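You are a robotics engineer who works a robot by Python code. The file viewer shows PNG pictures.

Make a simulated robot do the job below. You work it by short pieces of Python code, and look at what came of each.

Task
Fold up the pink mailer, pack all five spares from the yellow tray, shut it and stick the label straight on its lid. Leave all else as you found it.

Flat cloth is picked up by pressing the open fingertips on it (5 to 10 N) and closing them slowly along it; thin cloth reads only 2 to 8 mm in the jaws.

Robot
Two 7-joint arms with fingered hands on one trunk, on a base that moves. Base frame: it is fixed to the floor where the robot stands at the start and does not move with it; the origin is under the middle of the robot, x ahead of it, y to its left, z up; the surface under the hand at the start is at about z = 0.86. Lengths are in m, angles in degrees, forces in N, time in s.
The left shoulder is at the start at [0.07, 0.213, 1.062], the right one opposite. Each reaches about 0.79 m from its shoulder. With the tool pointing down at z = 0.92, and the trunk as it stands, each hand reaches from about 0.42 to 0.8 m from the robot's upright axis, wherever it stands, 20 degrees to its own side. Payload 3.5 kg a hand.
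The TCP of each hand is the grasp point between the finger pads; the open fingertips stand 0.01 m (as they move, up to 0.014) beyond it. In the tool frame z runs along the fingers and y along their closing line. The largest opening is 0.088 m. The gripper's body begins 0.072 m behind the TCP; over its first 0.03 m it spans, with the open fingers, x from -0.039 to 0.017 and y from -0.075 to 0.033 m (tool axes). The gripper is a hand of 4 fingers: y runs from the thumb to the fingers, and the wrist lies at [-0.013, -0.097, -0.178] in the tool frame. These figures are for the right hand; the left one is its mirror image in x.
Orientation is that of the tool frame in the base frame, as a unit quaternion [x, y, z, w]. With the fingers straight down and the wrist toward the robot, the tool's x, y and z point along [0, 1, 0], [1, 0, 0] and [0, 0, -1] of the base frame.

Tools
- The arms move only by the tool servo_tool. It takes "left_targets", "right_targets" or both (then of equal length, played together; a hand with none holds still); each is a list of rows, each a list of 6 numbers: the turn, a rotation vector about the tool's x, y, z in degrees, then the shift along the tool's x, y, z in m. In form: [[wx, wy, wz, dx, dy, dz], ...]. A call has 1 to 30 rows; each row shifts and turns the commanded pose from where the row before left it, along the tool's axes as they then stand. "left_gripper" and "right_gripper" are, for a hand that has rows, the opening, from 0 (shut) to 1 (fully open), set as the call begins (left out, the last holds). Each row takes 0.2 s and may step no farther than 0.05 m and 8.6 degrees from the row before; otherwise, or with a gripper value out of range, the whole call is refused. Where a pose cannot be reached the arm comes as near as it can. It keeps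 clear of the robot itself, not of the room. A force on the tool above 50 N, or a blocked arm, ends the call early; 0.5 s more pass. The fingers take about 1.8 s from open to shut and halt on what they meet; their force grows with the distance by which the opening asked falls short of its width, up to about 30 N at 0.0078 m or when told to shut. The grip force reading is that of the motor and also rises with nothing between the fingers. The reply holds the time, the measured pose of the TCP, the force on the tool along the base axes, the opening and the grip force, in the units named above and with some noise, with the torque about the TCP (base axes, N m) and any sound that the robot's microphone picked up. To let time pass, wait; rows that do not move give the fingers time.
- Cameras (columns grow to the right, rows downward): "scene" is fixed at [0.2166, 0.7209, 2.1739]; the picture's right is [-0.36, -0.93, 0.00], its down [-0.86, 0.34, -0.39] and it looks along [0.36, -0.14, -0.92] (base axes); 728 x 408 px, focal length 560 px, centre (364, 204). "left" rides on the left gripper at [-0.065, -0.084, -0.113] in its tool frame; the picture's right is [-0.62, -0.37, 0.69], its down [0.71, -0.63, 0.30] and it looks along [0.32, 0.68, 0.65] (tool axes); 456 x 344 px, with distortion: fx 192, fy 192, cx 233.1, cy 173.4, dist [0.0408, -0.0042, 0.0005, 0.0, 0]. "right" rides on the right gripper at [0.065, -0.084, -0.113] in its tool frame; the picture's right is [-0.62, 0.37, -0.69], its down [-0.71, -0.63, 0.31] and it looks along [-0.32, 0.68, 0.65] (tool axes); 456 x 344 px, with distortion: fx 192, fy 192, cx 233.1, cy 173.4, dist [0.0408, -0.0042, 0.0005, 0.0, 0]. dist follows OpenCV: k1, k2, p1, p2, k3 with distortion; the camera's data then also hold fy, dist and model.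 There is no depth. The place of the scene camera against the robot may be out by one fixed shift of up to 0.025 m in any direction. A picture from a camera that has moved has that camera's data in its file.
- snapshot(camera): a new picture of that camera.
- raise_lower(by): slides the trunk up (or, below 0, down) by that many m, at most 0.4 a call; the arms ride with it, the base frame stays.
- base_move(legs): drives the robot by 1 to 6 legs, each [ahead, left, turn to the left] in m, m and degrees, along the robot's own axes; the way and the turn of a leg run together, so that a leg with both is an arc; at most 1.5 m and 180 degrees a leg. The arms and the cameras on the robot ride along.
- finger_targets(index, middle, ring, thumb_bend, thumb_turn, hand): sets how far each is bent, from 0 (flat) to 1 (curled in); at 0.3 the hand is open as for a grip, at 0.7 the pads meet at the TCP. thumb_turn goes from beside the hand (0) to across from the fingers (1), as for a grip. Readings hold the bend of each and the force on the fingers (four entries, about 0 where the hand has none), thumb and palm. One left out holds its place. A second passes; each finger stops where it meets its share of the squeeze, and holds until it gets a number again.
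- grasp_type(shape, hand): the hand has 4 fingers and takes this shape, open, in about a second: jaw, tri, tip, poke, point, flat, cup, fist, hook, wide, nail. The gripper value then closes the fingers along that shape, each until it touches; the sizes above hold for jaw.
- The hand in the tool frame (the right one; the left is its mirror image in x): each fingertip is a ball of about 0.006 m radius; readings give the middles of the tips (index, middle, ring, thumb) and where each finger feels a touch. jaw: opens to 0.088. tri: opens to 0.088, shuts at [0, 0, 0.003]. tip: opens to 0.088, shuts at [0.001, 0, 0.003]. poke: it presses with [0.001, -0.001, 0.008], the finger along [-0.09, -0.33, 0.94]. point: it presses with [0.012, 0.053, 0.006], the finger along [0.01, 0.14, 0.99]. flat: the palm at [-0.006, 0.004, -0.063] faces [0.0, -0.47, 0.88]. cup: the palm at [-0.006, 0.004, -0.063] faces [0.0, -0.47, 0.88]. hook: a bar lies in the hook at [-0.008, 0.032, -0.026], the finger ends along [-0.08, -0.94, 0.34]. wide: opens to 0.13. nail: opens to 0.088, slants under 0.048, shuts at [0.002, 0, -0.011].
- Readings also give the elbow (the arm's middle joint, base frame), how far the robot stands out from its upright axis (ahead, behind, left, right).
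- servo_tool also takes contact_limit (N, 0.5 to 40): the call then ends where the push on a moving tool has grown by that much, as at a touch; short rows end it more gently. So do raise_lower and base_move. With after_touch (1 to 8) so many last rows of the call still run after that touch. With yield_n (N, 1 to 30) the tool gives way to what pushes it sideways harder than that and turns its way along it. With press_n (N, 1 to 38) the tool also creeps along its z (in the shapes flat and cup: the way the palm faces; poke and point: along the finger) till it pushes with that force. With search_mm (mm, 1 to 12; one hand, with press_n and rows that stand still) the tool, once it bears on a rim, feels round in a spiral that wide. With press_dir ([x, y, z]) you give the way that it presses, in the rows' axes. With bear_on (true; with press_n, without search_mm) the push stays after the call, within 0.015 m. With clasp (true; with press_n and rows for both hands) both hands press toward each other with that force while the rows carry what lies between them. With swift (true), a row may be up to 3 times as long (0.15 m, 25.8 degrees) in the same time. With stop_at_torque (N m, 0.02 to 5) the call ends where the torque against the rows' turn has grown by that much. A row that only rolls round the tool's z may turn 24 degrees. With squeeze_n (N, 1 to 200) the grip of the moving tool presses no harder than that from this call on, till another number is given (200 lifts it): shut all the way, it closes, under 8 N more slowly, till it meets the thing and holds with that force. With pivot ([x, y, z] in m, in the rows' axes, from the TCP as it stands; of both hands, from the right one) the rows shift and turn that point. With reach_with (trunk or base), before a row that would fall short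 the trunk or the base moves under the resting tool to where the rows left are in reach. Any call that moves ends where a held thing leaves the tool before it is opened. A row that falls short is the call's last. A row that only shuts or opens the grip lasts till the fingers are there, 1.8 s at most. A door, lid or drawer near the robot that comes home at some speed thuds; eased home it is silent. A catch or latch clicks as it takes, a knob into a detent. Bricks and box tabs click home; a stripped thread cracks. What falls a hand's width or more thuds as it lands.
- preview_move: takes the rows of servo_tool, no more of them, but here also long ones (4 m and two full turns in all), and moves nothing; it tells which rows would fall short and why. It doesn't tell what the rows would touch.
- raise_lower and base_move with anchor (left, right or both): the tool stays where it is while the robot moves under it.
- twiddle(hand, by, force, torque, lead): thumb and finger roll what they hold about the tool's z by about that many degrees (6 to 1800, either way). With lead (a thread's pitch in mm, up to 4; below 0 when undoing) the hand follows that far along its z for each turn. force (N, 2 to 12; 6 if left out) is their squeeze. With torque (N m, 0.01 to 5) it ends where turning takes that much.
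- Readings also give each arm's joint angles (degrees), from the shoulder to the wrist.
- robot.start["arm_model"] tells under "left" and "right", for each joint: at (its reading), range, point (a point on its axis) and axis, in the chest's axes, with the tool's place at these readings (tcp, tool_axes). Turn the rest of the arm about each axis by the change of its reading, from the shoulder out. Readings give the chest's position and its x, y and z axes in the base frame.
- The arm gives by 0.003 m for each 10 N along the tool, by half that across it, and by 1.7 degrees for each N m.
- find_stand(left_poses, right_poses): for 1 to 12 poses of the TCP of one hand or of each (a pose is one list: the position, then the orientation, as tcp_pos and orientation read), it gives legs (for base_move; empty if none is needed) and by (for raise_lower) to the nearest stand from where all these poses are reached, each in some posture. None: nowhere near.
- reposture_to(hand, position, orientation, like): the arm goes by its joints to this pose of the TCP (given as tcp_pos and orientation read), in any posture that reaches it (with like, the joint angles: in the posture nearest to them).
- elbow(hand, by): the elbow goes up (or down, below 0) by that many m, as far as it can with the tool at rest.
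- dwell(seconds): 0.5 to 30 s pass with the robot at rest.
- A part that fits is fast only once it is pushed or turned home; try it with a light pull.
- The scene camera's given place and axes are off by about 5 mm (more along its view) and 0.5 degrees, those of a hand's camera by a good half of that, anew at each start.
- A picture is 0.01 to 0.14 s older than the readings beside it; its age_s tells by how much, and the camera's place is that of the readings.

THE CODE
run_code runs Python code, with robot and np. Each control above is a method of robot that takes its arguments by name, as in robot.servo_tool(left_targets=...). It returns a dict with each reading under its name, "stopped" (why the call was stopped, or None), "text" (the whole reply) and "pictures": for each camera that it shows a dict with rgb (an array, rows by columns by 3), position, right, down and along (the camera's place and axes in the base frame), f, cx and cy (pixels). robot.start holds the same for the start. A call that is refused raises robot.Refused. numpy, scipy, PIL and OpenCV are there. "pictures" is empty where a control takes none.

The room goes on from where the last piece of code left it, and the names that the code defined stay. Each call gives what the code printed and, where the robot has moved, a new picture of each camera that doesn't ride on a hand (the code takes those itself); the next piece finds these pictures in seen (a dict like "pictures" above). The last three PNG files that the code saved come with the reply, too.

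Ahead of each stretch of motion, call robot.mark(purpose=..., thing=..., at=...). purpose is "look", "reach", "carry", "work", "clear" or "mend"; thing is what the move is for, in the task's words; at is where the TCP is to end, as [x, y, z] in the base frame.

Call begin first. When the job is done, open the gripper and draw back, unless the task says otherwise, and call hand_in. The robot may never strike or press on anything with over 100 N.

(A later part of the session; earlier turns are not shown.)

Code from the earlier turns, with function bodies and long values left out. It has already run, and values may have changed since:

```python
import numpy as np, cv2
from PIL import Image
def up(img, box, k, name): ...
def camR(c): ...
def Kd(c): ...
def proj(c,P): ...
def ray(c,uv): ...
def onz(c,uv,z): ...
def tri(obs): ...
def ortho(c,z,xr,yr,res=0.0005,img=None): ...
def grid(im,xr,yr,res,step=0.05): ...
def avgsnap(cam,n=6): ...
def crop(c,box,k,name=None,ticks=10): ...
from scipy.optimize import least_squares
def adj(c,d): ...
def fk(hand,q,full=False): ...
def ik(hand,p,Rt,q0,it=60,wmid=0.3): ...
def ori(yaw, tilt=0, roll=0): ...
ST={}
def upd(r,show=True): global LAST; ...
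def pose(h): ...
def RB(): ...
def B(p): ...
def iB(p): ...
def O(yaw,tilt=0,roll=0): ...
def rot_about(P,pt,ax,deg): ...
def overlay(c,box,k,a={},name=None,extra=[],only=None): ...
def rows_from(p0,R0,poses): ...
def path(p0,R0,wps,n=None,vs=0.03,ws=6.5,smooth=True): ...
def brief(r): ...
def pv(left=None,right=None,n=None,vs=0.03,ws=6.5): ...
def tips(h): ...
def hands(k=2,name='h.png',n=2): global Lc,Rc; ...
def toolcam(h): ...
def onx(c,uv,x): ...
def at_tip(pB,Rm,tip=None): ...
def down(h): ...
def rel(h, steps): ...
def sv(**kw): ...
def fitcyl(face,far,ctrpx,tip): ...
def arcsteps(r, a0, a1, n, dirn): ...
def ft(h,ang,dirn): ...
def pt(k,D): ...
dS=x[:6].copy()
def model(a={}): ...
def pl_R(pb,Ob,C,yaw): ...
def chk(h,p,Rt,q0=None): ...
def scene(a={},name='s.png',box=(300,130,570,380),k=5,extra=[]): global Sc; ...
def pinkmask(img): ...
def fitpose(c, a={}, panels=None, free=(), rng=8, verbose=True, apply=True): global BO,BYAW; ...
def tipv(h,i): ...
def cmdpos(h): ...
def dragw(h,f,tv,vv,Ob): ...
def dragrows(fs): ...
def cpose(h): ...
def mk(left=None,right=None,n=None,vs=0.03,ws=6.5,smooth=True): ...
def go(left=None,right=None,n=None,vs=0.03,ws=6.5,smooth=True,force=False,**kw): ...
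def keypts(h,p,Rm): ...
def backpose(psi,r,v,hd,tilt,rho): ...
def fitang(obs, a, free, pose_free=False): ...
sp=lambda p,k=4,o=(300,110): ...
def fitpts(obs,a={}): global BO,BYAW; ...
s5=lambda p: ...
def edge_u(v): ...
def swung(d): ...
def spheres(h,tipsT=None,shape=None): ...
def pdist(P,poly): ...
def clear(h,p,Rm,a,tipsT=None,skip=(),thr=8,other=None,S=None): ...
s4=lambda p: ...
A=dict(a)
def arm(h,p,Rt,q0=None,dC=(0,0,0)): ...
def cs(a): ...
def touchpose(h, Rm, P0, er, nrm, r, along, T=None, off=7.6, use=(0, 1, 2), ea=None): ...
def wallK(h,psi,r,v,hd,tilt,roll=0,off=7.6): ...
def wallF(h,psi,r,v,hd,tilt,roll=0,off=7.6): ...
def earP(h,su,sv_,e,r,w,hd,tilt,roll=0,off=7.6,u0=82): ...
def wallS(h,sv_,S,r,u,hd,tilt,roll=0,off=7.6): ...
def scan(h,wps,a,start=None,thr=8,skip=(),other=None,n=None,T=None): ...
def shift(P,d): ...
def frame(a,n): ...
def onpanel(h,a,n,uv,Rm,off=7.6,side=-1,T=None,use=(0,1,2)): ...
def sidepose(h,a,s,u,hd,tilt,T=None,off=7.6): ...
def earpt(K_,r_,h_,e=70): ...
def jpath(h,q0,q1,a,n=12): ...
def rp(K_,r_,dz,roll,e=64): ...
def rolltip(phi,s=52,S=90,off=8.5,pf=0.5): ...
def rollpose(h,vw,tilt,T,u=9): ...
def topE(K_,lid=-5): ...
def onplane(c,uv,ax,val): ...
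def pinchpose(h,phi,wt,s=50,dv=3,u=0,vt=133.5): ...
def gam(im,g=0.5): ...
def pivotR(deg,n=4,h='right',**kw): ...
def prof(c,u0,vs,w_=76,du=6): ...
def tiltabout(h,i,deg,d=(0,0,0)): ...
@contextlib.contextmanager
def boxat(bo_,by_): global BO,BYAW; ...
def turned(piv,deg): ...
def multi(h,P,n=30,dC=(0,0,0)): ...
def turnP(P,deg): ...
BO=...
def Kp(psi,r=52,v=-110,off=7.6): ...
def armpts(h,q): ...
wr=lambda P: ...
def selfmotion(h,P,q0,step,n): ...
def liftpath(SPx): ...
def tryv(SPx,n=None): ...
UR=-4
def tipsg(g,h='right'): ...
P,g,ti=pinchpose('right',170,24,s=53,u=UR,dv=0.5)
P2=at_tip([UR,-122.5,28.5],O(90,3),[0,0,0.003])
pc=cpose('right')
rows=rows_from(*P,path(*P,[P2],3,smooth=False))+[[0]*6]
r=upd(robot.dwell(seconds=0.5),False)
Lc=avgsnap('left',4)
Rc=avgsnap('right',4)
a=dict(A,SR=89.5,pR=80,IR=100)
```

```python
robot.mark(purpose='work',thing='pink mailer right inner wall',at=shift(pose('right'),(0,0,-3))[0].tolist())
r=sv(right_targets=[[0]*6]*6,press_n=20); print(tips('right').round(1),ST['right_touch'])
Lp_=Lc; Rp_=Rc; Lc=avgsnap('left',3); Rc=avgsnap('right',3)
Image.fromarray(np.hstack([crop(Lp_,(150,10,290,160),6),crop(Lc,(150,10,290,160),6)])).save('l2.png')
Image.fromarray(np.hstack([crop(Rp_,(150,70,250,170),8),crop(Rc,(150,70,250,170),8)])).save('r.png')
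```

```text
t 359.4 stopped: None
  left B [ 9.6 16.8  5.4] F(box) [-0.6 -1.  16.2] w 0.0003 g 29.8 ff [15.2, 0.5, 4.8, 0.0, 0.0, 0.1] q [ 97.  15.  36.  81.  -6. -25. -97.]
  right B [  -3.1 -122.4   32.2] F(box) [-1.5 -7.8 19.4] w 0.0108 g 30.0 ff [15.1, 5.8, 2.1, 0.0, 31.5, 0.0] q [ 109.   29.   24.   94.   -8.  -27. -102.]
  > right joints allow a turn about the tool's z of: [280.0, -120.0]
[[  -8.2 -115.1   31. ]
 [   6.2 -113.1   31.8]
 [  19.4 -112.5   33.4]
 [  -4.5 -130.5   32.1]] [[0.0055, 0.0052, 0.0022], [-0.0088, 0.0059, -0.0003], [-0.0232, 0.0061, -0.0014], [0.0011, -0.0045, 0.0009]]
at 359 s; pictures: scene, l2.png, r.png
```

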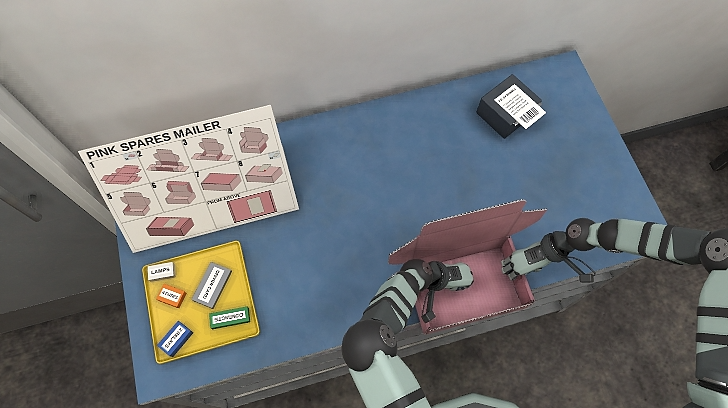

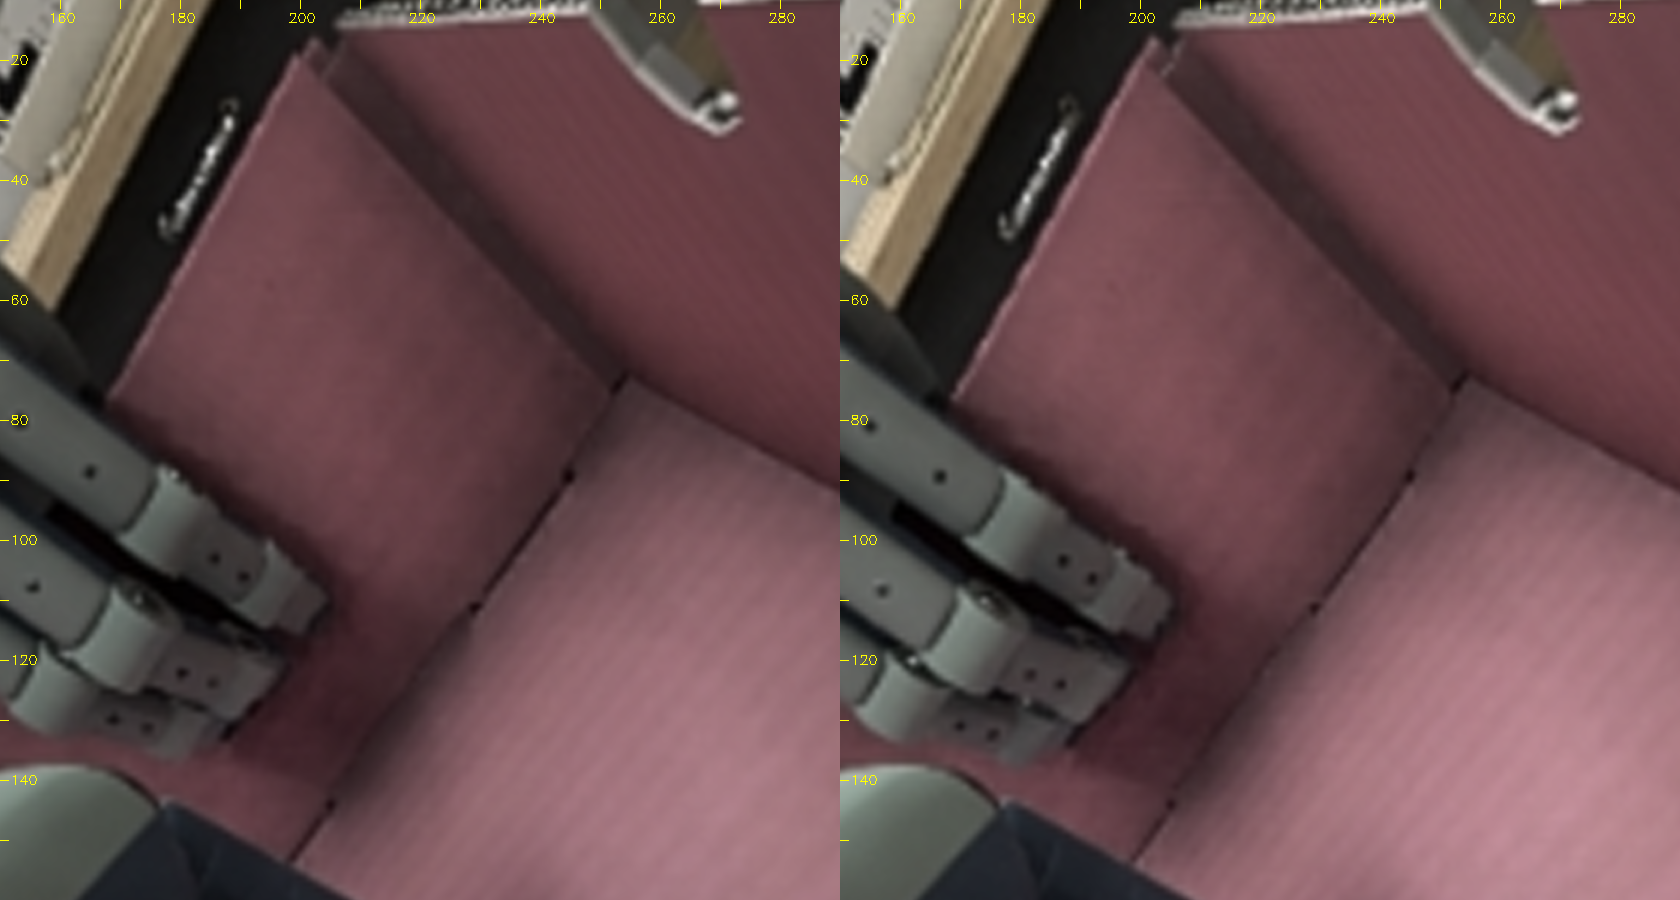

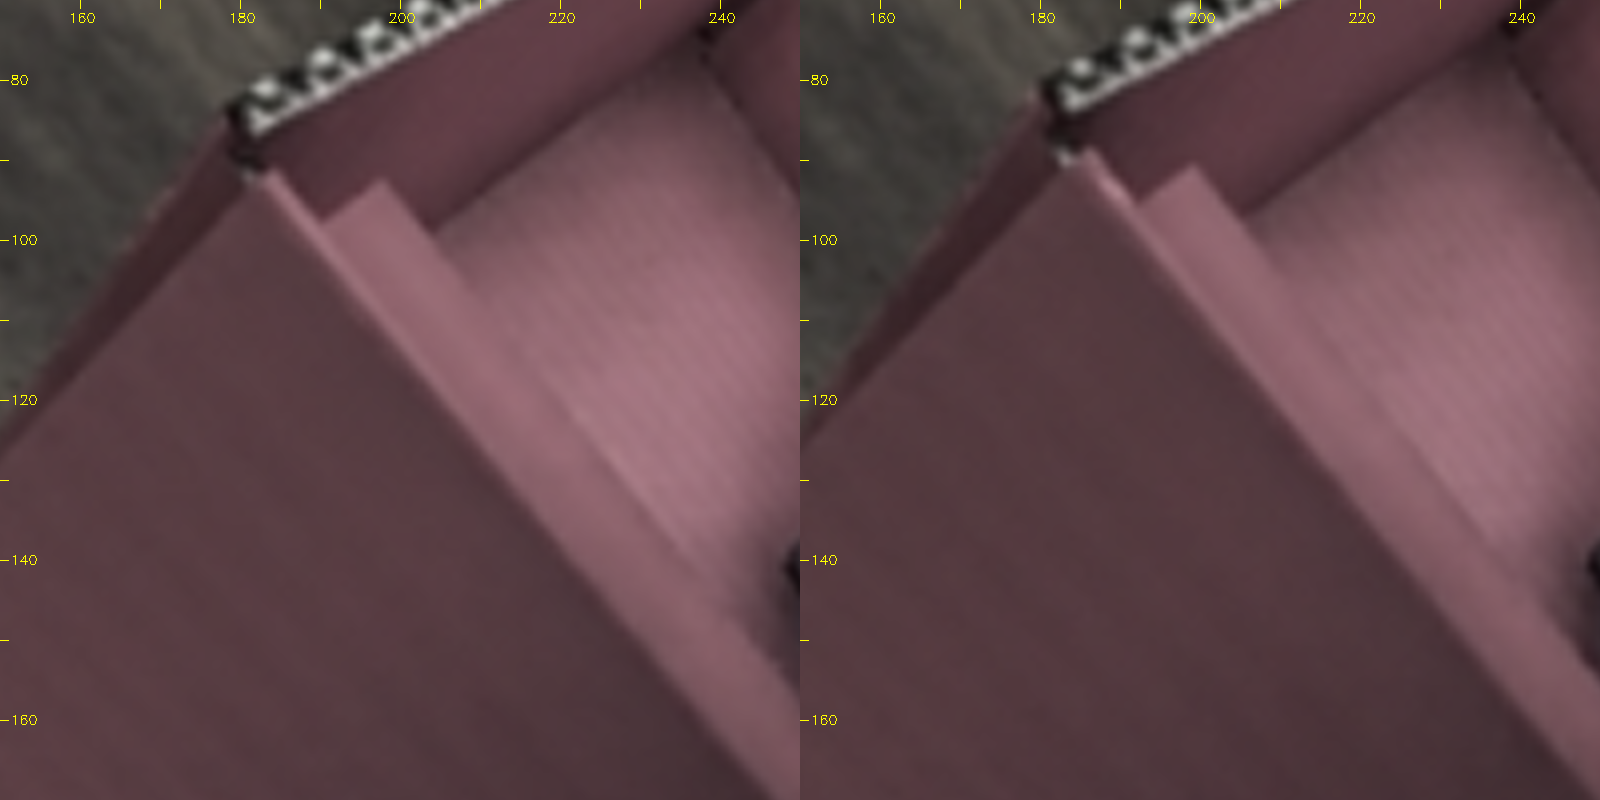

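```python
def avgsnap(cam,n=6):
    ps=[]
    for i in range(n):
        r=robot.snapshot(camera=cam); ps.append(r['pictures'][cam])
        if 'heard' in r: print('HEARD (snapshot):',r['heard'])
    c=dict(ps[-1]); c['rgb']=np.clip(np.mean([p['rgb'].astype(float) for p in ps],0)+.5,0,255).astype(np.uint8); return c
pc=cpose('right'); print(iB(pc[0]).round(1))
P3=at_tip([UR,-122,33],O(90,3),[0,0,0.003])
robot.mark(purpose='clear',thing='pink mailer right side wall',at=P3[0].tolist())
r=go(right=[P3],n=3,smooth=False,right_gripper=0.3); print(tips('right').round(1),ST['right_touch'])
Lp_=Lc; hands(); Lc=avgsnap('left',3)
Image.fromarray(np.hstack([crop(Lp_,(150,10,290,160),6),crop(Lc,(150,10,290,160),6)])).save('l2.png')
```

```text
[  -3.  -121.1   23.4]
t 360.5 stopped: None
  left B [ 9.7 17.2  5.7] F(box) [-1.5 -2.7 15.6] w 0.0003 g 30.0 ff [13.5, 0.0, 5.2, 0.0, 0.0, 0.1] q [ 98.  15.  36.  82.  -6. -25. -97.]
  right B [  -4.5 -121.2   35. ] F(box) [0.7 0.3 0.9] w 0.025 g 0.1 ff [0.1, 0.0, 0.0, 0.1, 0.0, 0.0] q [ 111.   29.   24.   96.   -7.  -26. -101.]
  > right joints allow a turn about the tool's z of: [320.0, -120.0]
  > heard: click, click
[[  -9.5 -105.2   33.9]
 [   5.1 -104.3   34.2]
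 [  18.2 -103.9   37.3]
 [  -4.9 -136.8   33.3]] [[0.0055, 0.0052, 0.0022], [-0.0088, 0.0059, -0.0003], [-0.0232, 0.0061, -0.0014], [0.0011, -0.0045, 0.0009]]
at 361 s; pictures: scene, h.png, l2.png
```

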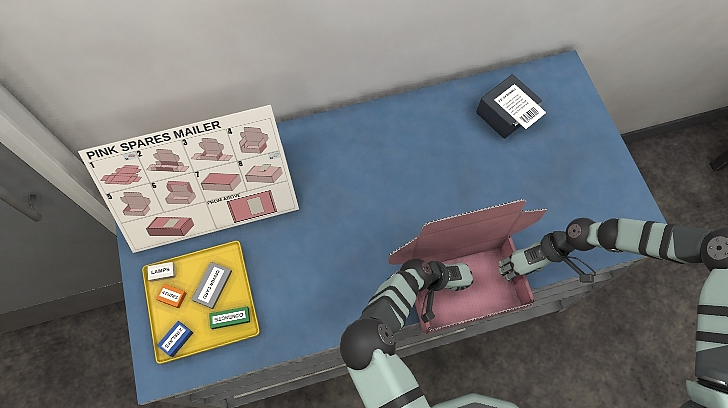

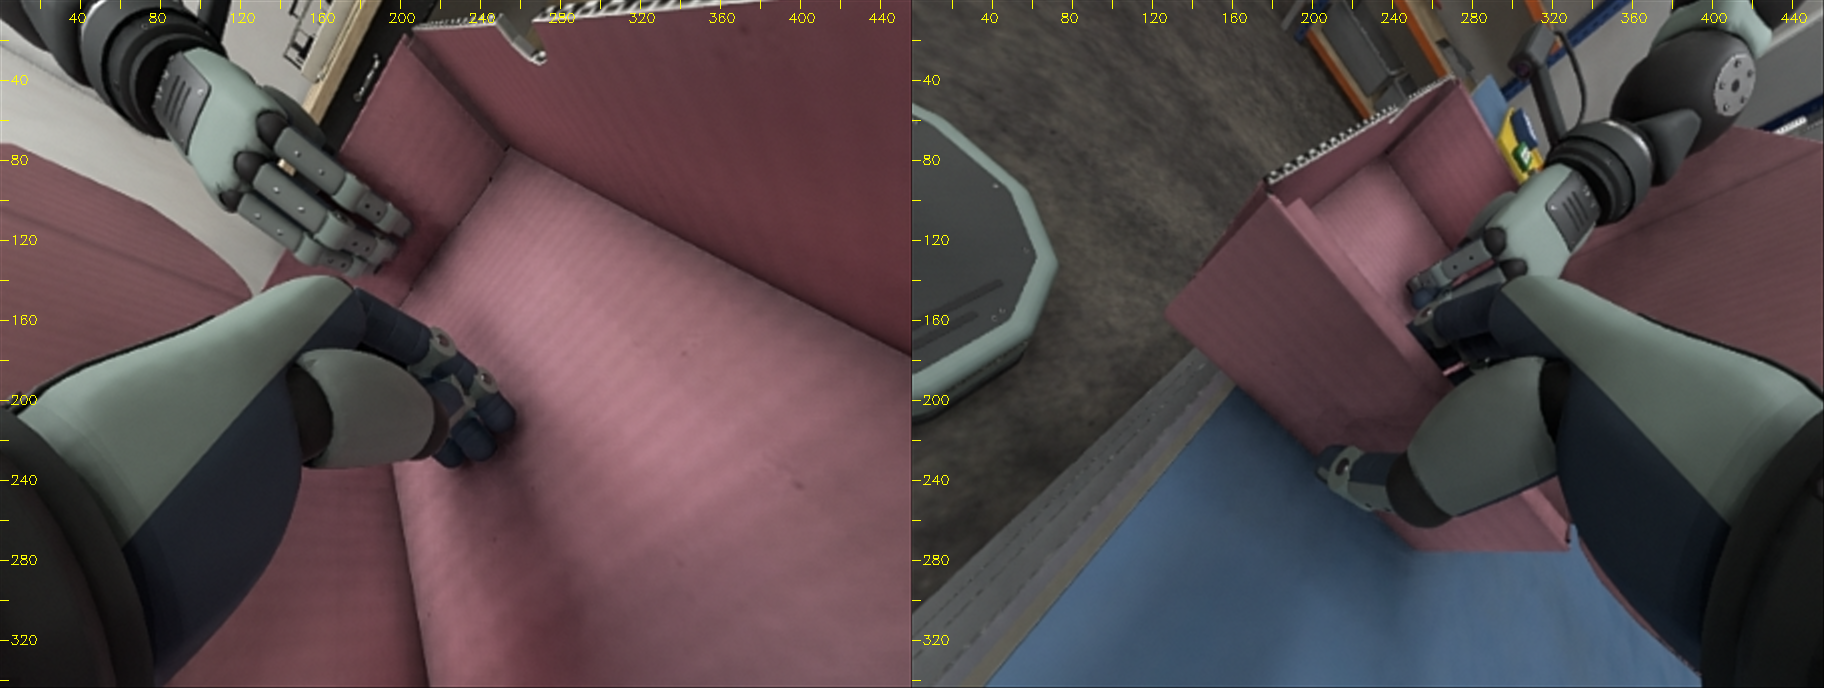

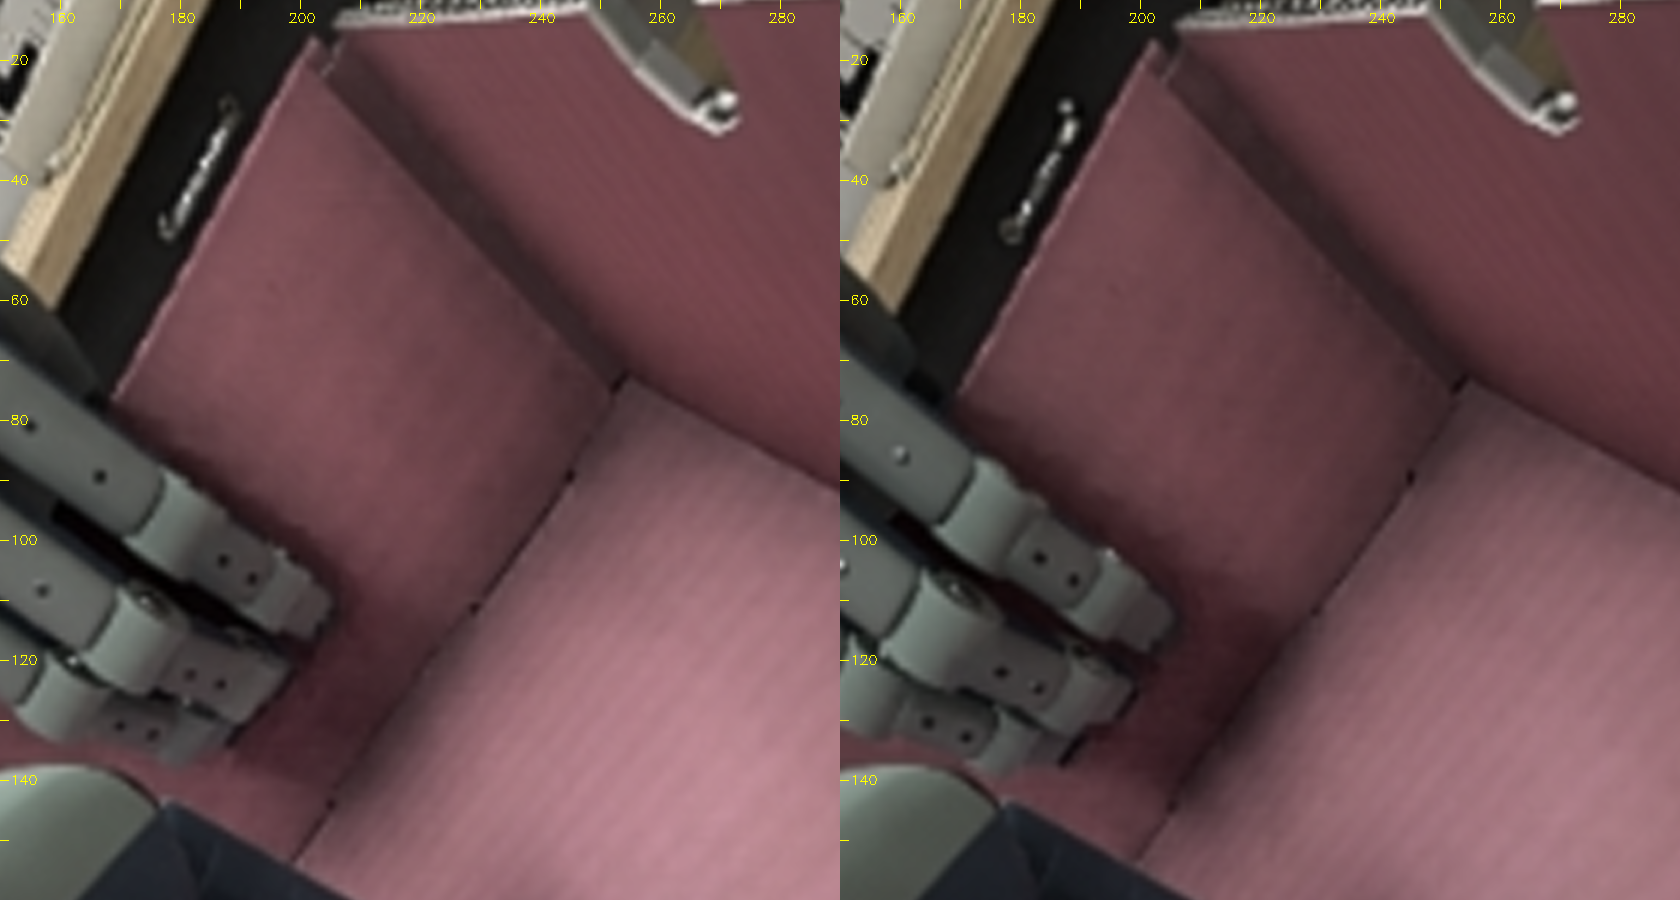

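```python
A.update(SR=90,pR=90,IR=90,eKR=90,eFR=90,K=88.3)
Sc=adj(avgsnap('scene',14),dS)
crop(Sc,(135,230,270,370),9,name='tray.png')
im=ortho(Sc,0.885,(0.48,0.80),(0.80,1.12),0.0003)
for x in np.arange(0.5,0.80,0.05): r_=int((0.80-x)/0.0003); cv2.line(im,(0,r_),(14,r_),(255,0,0),1); cv2.putText(im,'%.2f'%x,(16,r_+4),0,0.5,(255,0,0),1)
for y in np.arange(0.85,1.12,0.05): c_=int((1.12-y)/0.0003); cv2.line(im,(c_,0),(c_,14),(255,0,0),1); cv2.putText(im,'%.2f'%y,(c_-16,30),0,0.5,(255,0,0),1)
Image.fromarray(im).save('trayo.png')
crop(Sc,(75,100,305,255),7,name='card.png');
```

```text
at 361 s; pictures: tray.png, trayo.png, card.png
```

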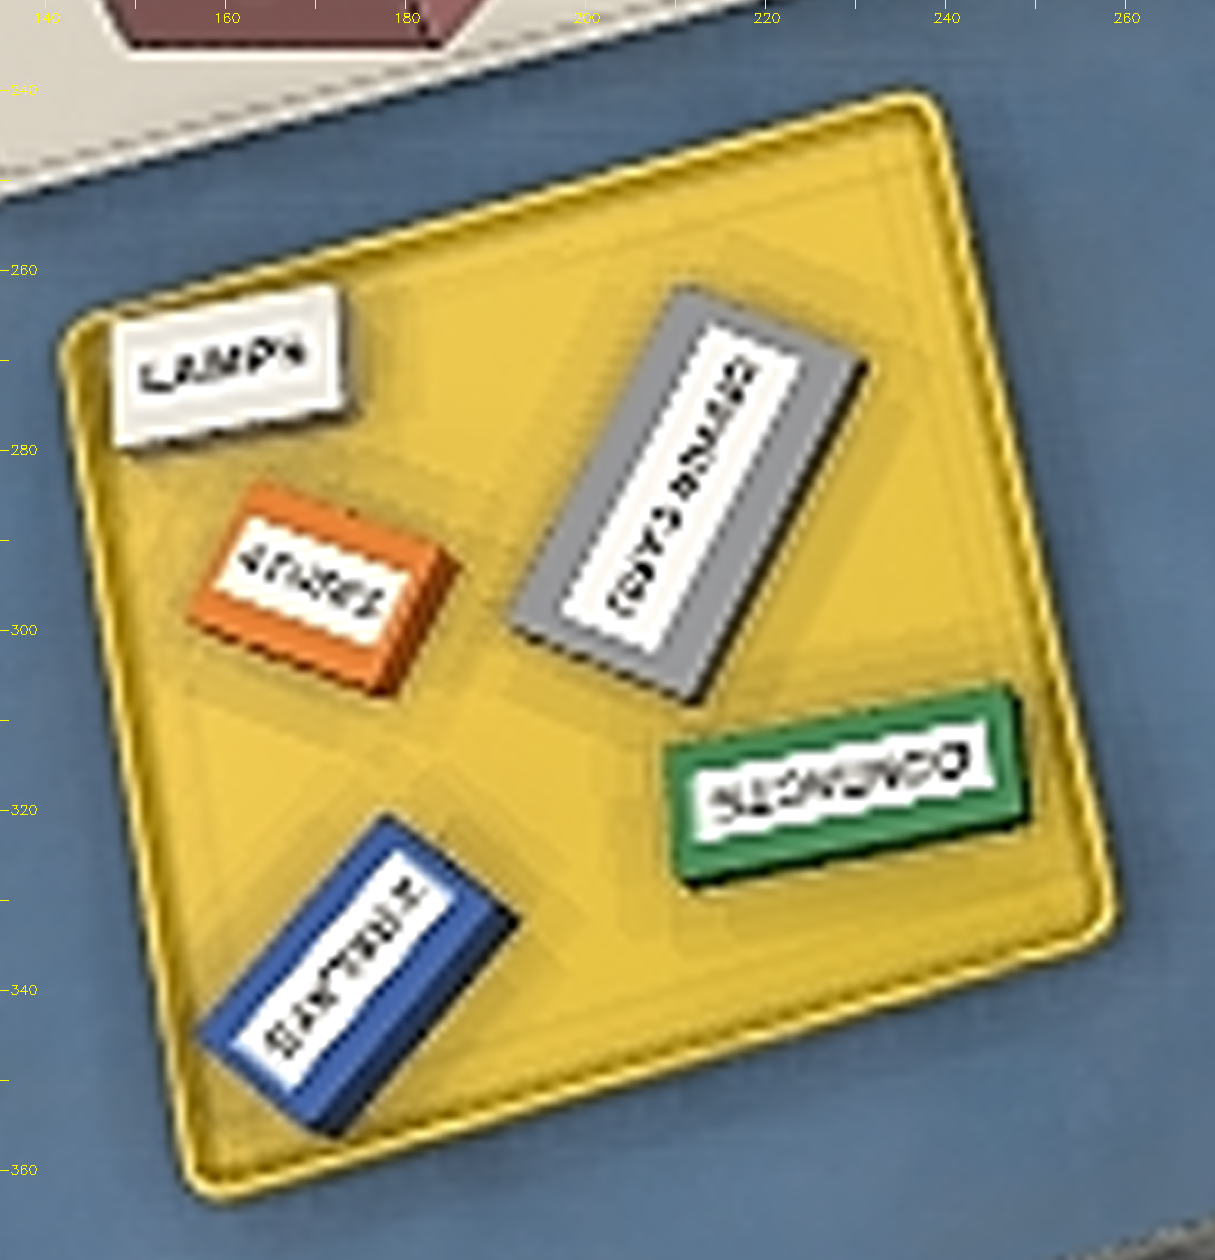

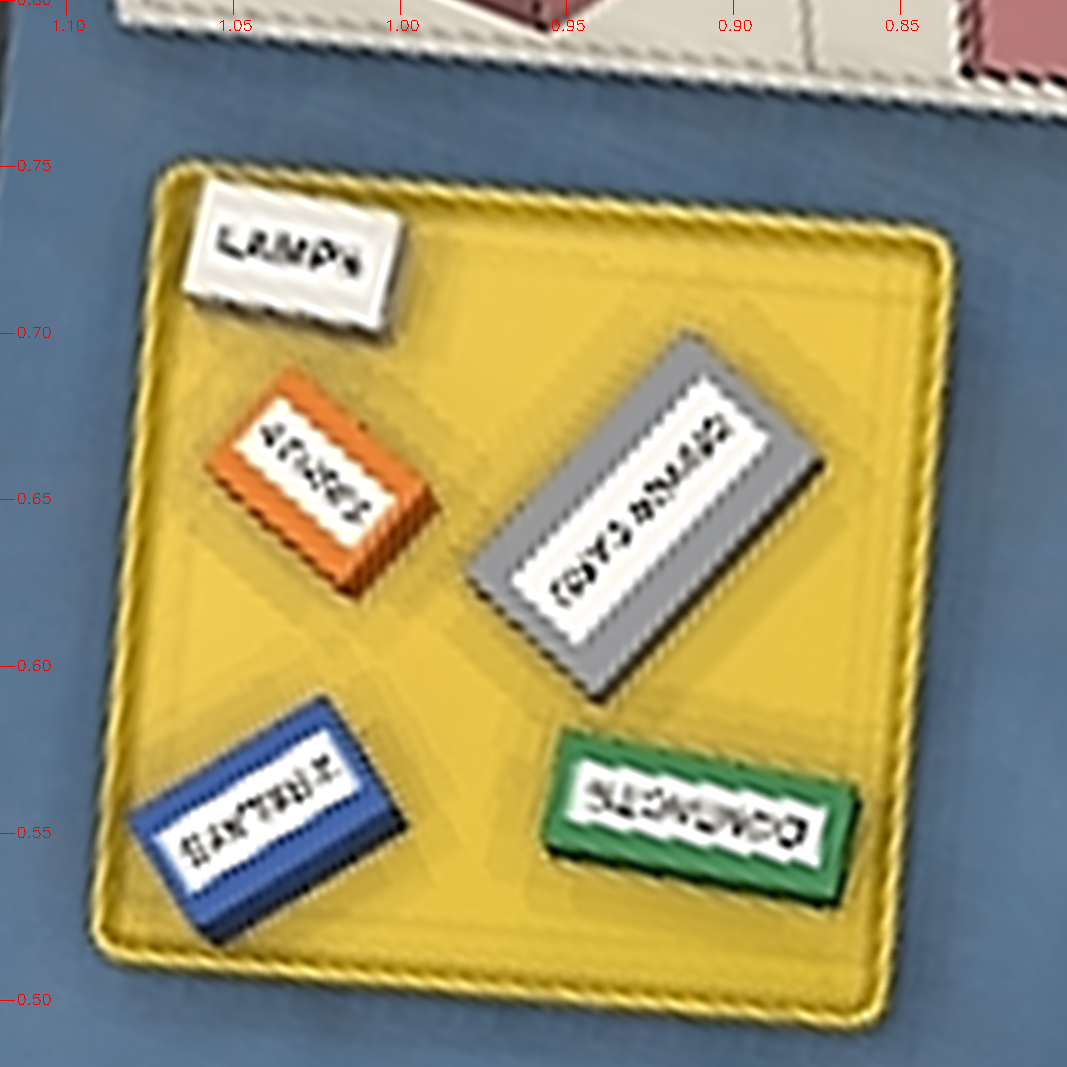

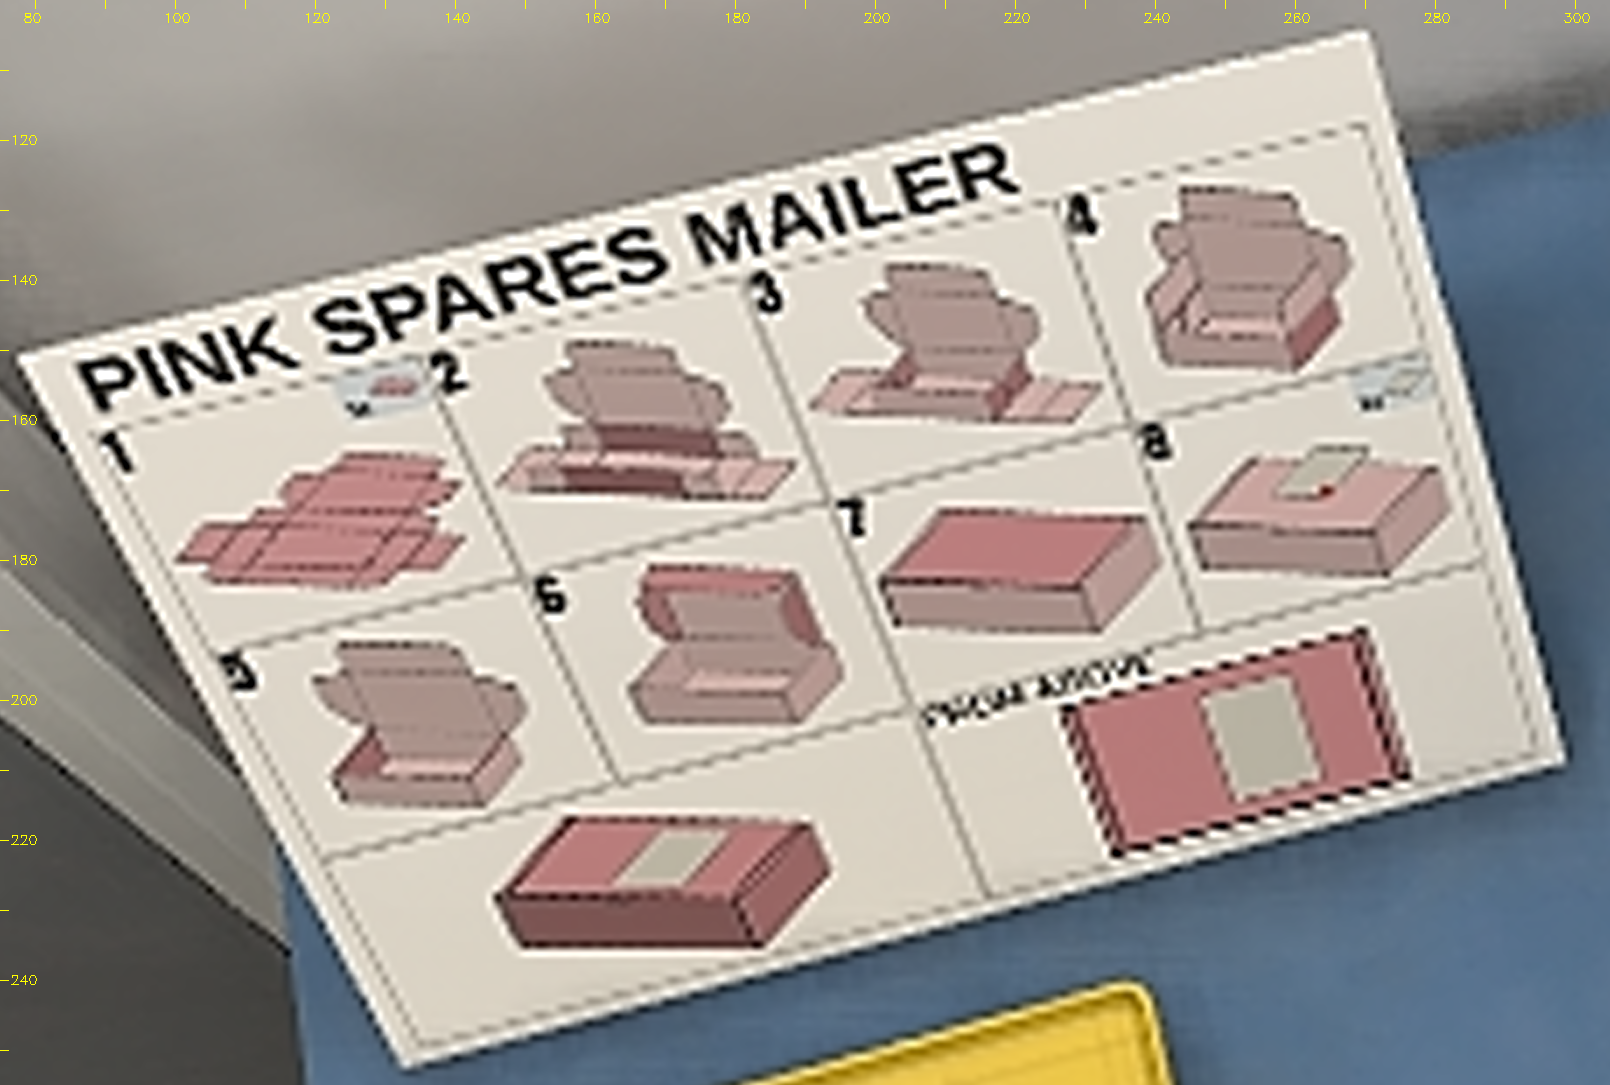

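```python
ZT=0.864
px=lambda l:np.array(l,float)/9+[135,230]
OBS={'LAMPS':([(112,320),(335,283),(340,405),(112,447)],{2:(360,418)}),
'FUSES':([(255,480),(443,547),(378,683),(187,617)],{1:(461,563),2:(393,697)}),
'DRIVER':([(677,283),(860,357),(688,700),(510,625)],{1:(870,368),2:(698,708)}),
'RELAYS':([(385,813),(500,900),(312,1122),(196,1035)],{1:(521,918),2:(335,1138)}),
'CONTACTS':([(665,745),(1010,683),(1020,812),(675,875)],{2:(1030,822),3:(688,888)})}
def cub(x,z0=None):
    z0=ZT if z0 is None else z0
    c,s=cs(x[2]); a=np.array([c,s,0])*x[3]/2000; b=np.array([-s,c,0])*x[4]/2000; o=np.array([x[0],x[1],z0])
    Q=np.array([o+a+b,o+a-b,o-a-b,o-a+b]); return np.vstack([Q+[0,0,x[5]/1000],Q])
IT={}
for n,(top,bot) in OBS.items():
    T=onz(Sc,px(top),0.885); c=T.mean(0); d=(T[0]+T[1]-T[2]-T[3])/2; e=(T[0]+T[3]-T[1]-T[2])/2
    x0=[c[0],c[1],np.degrees(np.arctan2(d[1],d[0])),np.linalg.norm(d)*1e3,np.linalg.norm(e)*1e3,20]
    f=lambda x:np.r_[(proj(Sc,cub(x)[:4])-px(top)).ravel(),np.concatenate([proj(Sc,cub(x)[4+k])[0]-px([v])[0] for k,v in bot.items()])]
    o=least_squares(f,x0,x_scale=[1e-3,1e-3,1,1,1,1]); x=o.x.copy()
    if x[3]<x[4]: x[2]+=90; x[3],x[4]=x[4],x[3]
    x[2]=(x[2]+90)%180-90; IT[n]=x; print(n,np.round(x,3),np.abs(o.fun).max().round(2))
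src=np.array([(15,355),(1367,28),(1568,763),(408,1068)],np.float32)/7+np.array([75,100],np.float32)
Hh=cv2.getPerspectiveTransform(src,np.array([(0,0),(1500,0),(1500,1060),(0,1060)],np.float32))
Image.fromarray(cv2.warpPerspective(Sc['rgb'],Hh,(1500,1060),flags=cv2.INTER_CUBIC)).save('card.png')
rim=onz(Sc,px([(55,322),(935,85),(1122,940),(190,1205)]),0.876); print(rim.round(3))
crop(Sc,(465,65,555,145),12,name='disp.png');
```

```text
LAMPS [ 0.727  1.034 78.643 60.37  34.877 14.573] 0.26
FUSES [ 0.659  1.026 49.06  55.351 38.727 15.585] 0.22
DRIVER [  0.649   0.929 -43.003  99.996  54.142  11.345] 0.46
RELAYS [  0.557   1.042 -57.615  69.306  39.169  21.102] 0.45
CONTACTS [ 0.558  0.912 78.815 89.841 34.488 13.838] 0.27
[[0.756 1.075 0.876]
 [0.733 0.834 0.876]
 [0.492 0.857 0.876]
 [0.516 1.096 0.876]]
at 361 s; pictures: card.png, disp.png
```

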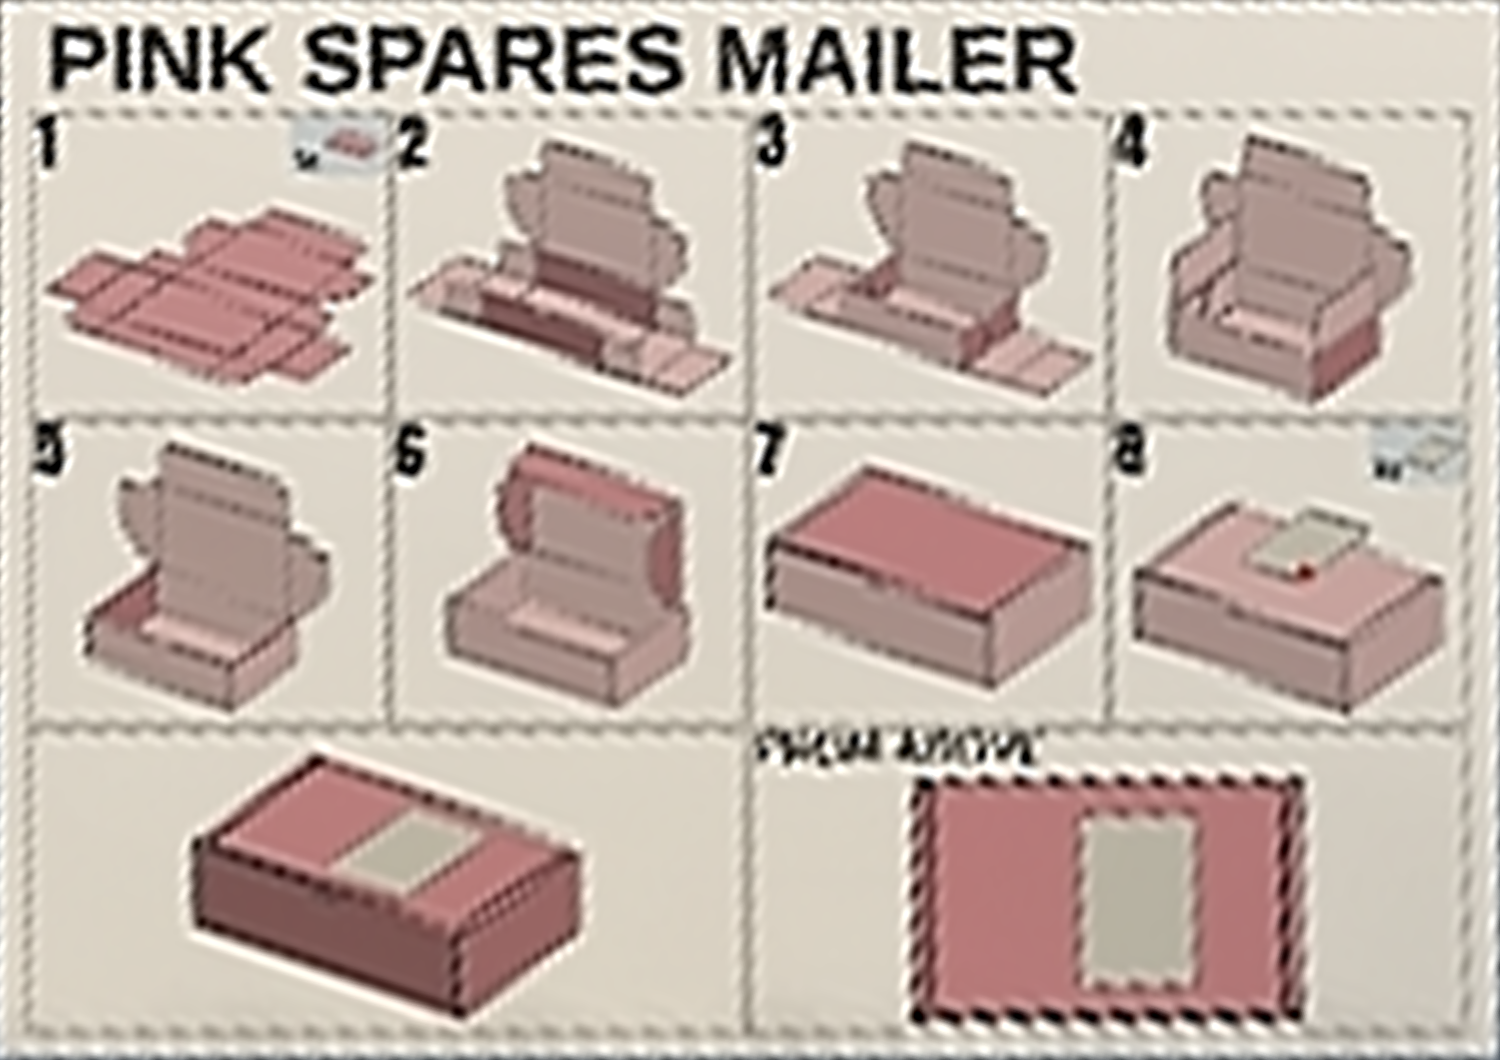

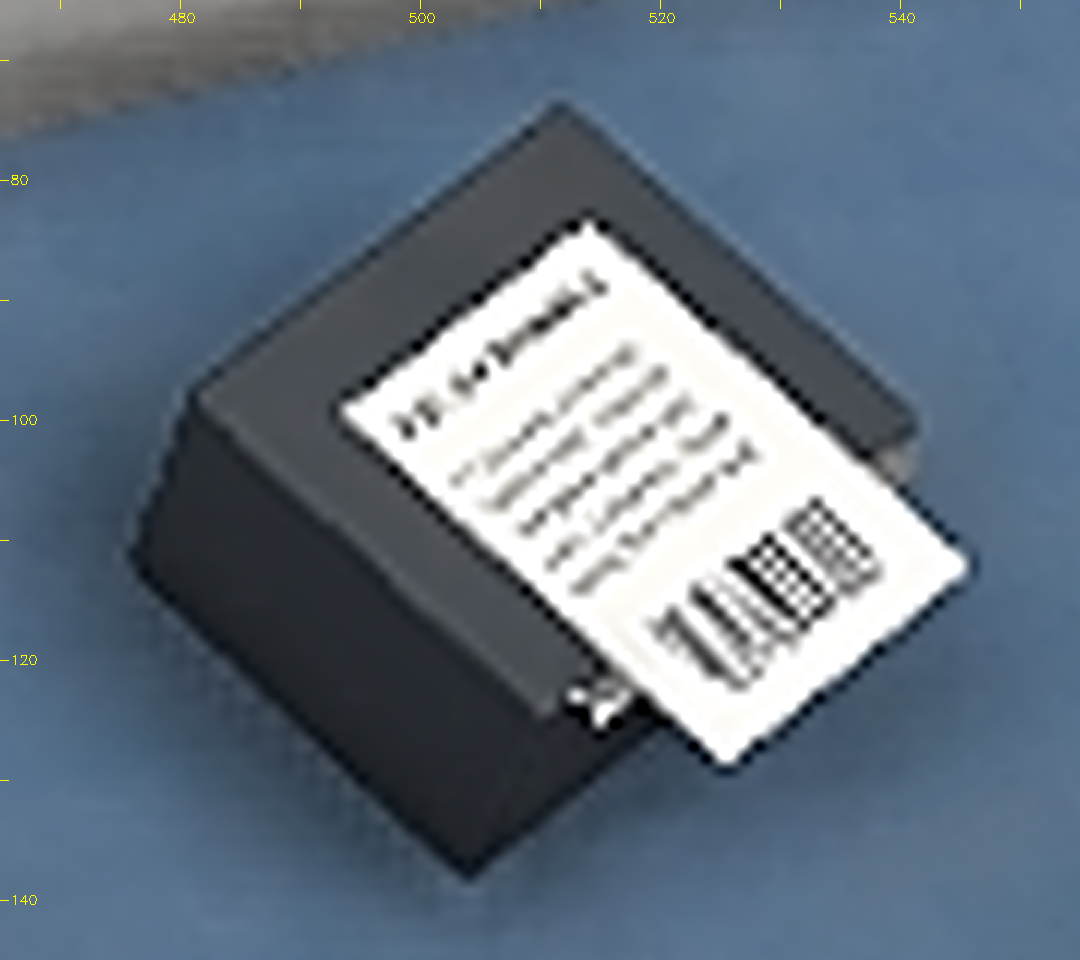

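```python
def OW(hd,tilt=0,roll=0): return ori(hd,tilt,roll)
LEG=[0.11,0.222,0]; hd0=np.radians(ST['robot x, y, heading'][2]); DB=np.array([LEG[0]*np.cos(hd0)-LEG[1]*np.sin(hd0),LEG[0]*np.sin(hd0)+LEG[1]*np.cos(hd0),0]); print(DB)
Ha=at_tip([2,20,60],O(-88,5),[0,0,0]); Hb=at_tip([-18,60,118],O(-72,2),[0,0,0]); Hc=at_tip([-35,190,125],O(-35,0),[0,0,0])
HV=(np.array([0.552,0.912,0.975])-DB,OW(-11,-4))
scan('left',[Ha,Hb,Hc,HV],A,thr=12,T=tipsg(0.45,'left'),other=('right',)+pose('right'))
print(robot.preview_move(**mk(left=[Ha,Hb,Hc,HV]))['text'])
# reach after the drive
q=None; dC=iB(BO+DB)
for n,hd in (('CONTACTS',-11),('DRIVER',47),('RELAYS',32),('FUSES',-41),('LAMPS',-11)):
    for z in (0.875,0.99):
        q,e,er,mg,Pt=arm('left',np.r_[IT[n][:2],z],OW(hd,0),q0=q,dC=dC); print(n,z,q.round(),round(e*1e3),round(mg))
for u,v in ((-28,-58),(-28,52),(37,-72),(37,70)):
    q,e,er,mg,Pt=arm('left',B([u,v,12])+DB,O(0,0),q0=q,dC=dC); print(u,v,q.round(),round(e*1e3),round(mg))
print(ST['stands out'])
```

```text
[0.13   0.2109 0.    ]
   l 0 {'base:th': 11}
every row is in reach
left fingertips at the last pose, as now bent (base frame): [[0.416, 0.696, 0.978], [0.417, 0.709, 0.979], [0.427, 0.723, 0.977], [0.438, 0.697, 0.982]]
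CONTACTS 0.875 [116.  64.  23. 114.  13.  25. -64.] 0 30
CONTACTS 0.99 [131.  76.  41. 122.  47.  18. -58.] 0 22
DRIVER 0.875 [102.  32.  38.  86.  56.  22.  18.] 0 28
DRIVER 0.99 [125.  28.  27.  97.  57.   9.  22.] 0 27
RELAYS 0.875 [125.  57.   7. 107.  25.  32. -17.] 0 37
RELAYS 0.99 [153.  50.  -6. 117.  35.  20. -11.] 0 17
FUSES 0.875 [100.  50.  14.  59. -18. -33. -73.] 0 57
FUSES 0.99 [127.  49.   1.  71. -11. -37. -73.] 0 43
LAMPS 0.875 [ 95.  43.  20.  51.  -5. -19. -49.] 0 49
LAMPS 0.99 [119.  45.  13.  64.   5. -23. -52.] 0 51
-28 -58 [ 95. -12.  58.  93.  65.  32.  14.] 0 11
-28 52 [101.   6.  50. 110.  55.  39.   9.] 0 29
37 -72 [ 89. -10.  64.  74.  60.  31.  -7.] 0 13
37 70 [ 95.  15.  56.  98.  49.  35. -13.] 0 35
[0.543, 0.265, 0.346, 0.422]
at 361 s; pictures: scene
```

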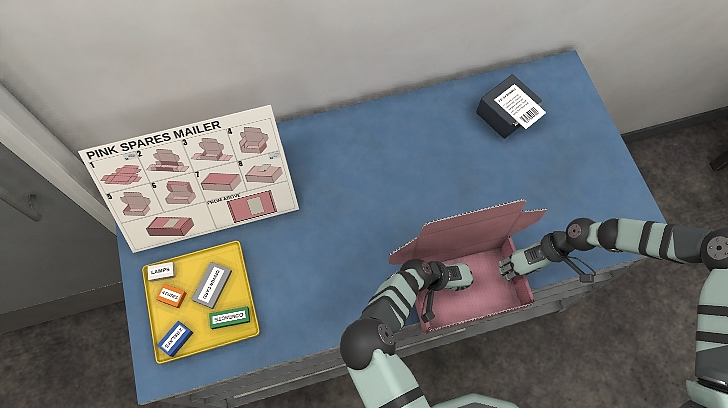

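```python
PR_=at_tip([UR,-122.9,33],O(90,3),[0,0,0.003])
robot.mark(purpose='reach',thing='spares in the yellow tray',at=(HV[0]+DB).tolist())
r=go(left=[Ha,Hb,Hc,HV],right=[PR_],n=16,left_gripper=0.45,right_gripper=0.06)
print(np.array(ST['left_fingertips']),tips('right').round(1))
Sc=adj(avgsnap('scene',4),dS); overlay(Sc,(380,180,600,360),5,A,name='s.png'); L_a=avgsnap('left',6)
def drawit(c,box,k,names=None,name=None):
    im=crop(c,box,k,ticks=20)
    for n in (names or IT):
        Q=cub(IT[n]); uv=(proj(c,Q)-box[:2])*k
        for i,j in [(0,1),(1,2),(2,3),(3,0),(4,5),(5,6),(6,7),(7,4),(0,4),(1,5),(2,6),(3,7)]:
            if abs(uv[[i,j]]).max()<5000: cv2.line(im,tuple(np.round(uv[i]*8).astype(int)),tuple(np.round(uv[j]*8).astype(int)),(0,255,0) if max(i,j)<4 else (255,0,255),1,cv2.LINE_AA,3)
    if name: Image.fromarray(im).save(name)
    return im
drawit(L_a,(0,0,456,344),3,name='l2.png');
```

```text
t 365.1 stopped: None
  left B [-42.5 333.8 115.1] F(box) [-0.3  0.6 -0.2] w 0.0578 g 0.0 ff [0.1, 0.0, 0.1, 0.0, 0.1, 0.0] q [147.  58.  11. 123.  31.  14. -48.]
  right B [  -3.5 -124.5   37.4] F(box) [-0.3  0.3  0.2] w 0.0061 g 0.3 ff [0.4, 0.2, 0.4, 0.0, 0.9, 0.0] q [ 111.   30.   23.   96.   -7.  -26. -102.]
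  > left joints allow a turn about the tool's z of: [210.0, -250.0]
  > right joints allow a turn about the tool's z of: [310.0, -120.0]
[[-0.0058  0.0352  0.0031]
 [ 0.0092  0.0348  0.0032]
 [ 0.0227  0.0349 -0.0001]
 [-0.0001 -0.0359  0.0031]] [[  -8.7 -115.5   35.3]
 [   5.9 -115.3   35.4]
 [  19.5 -115.    36.8]
 [  -3.1 -135.5   34.7]]
at 365 s; pictures: scene, s.png, l2.png
```

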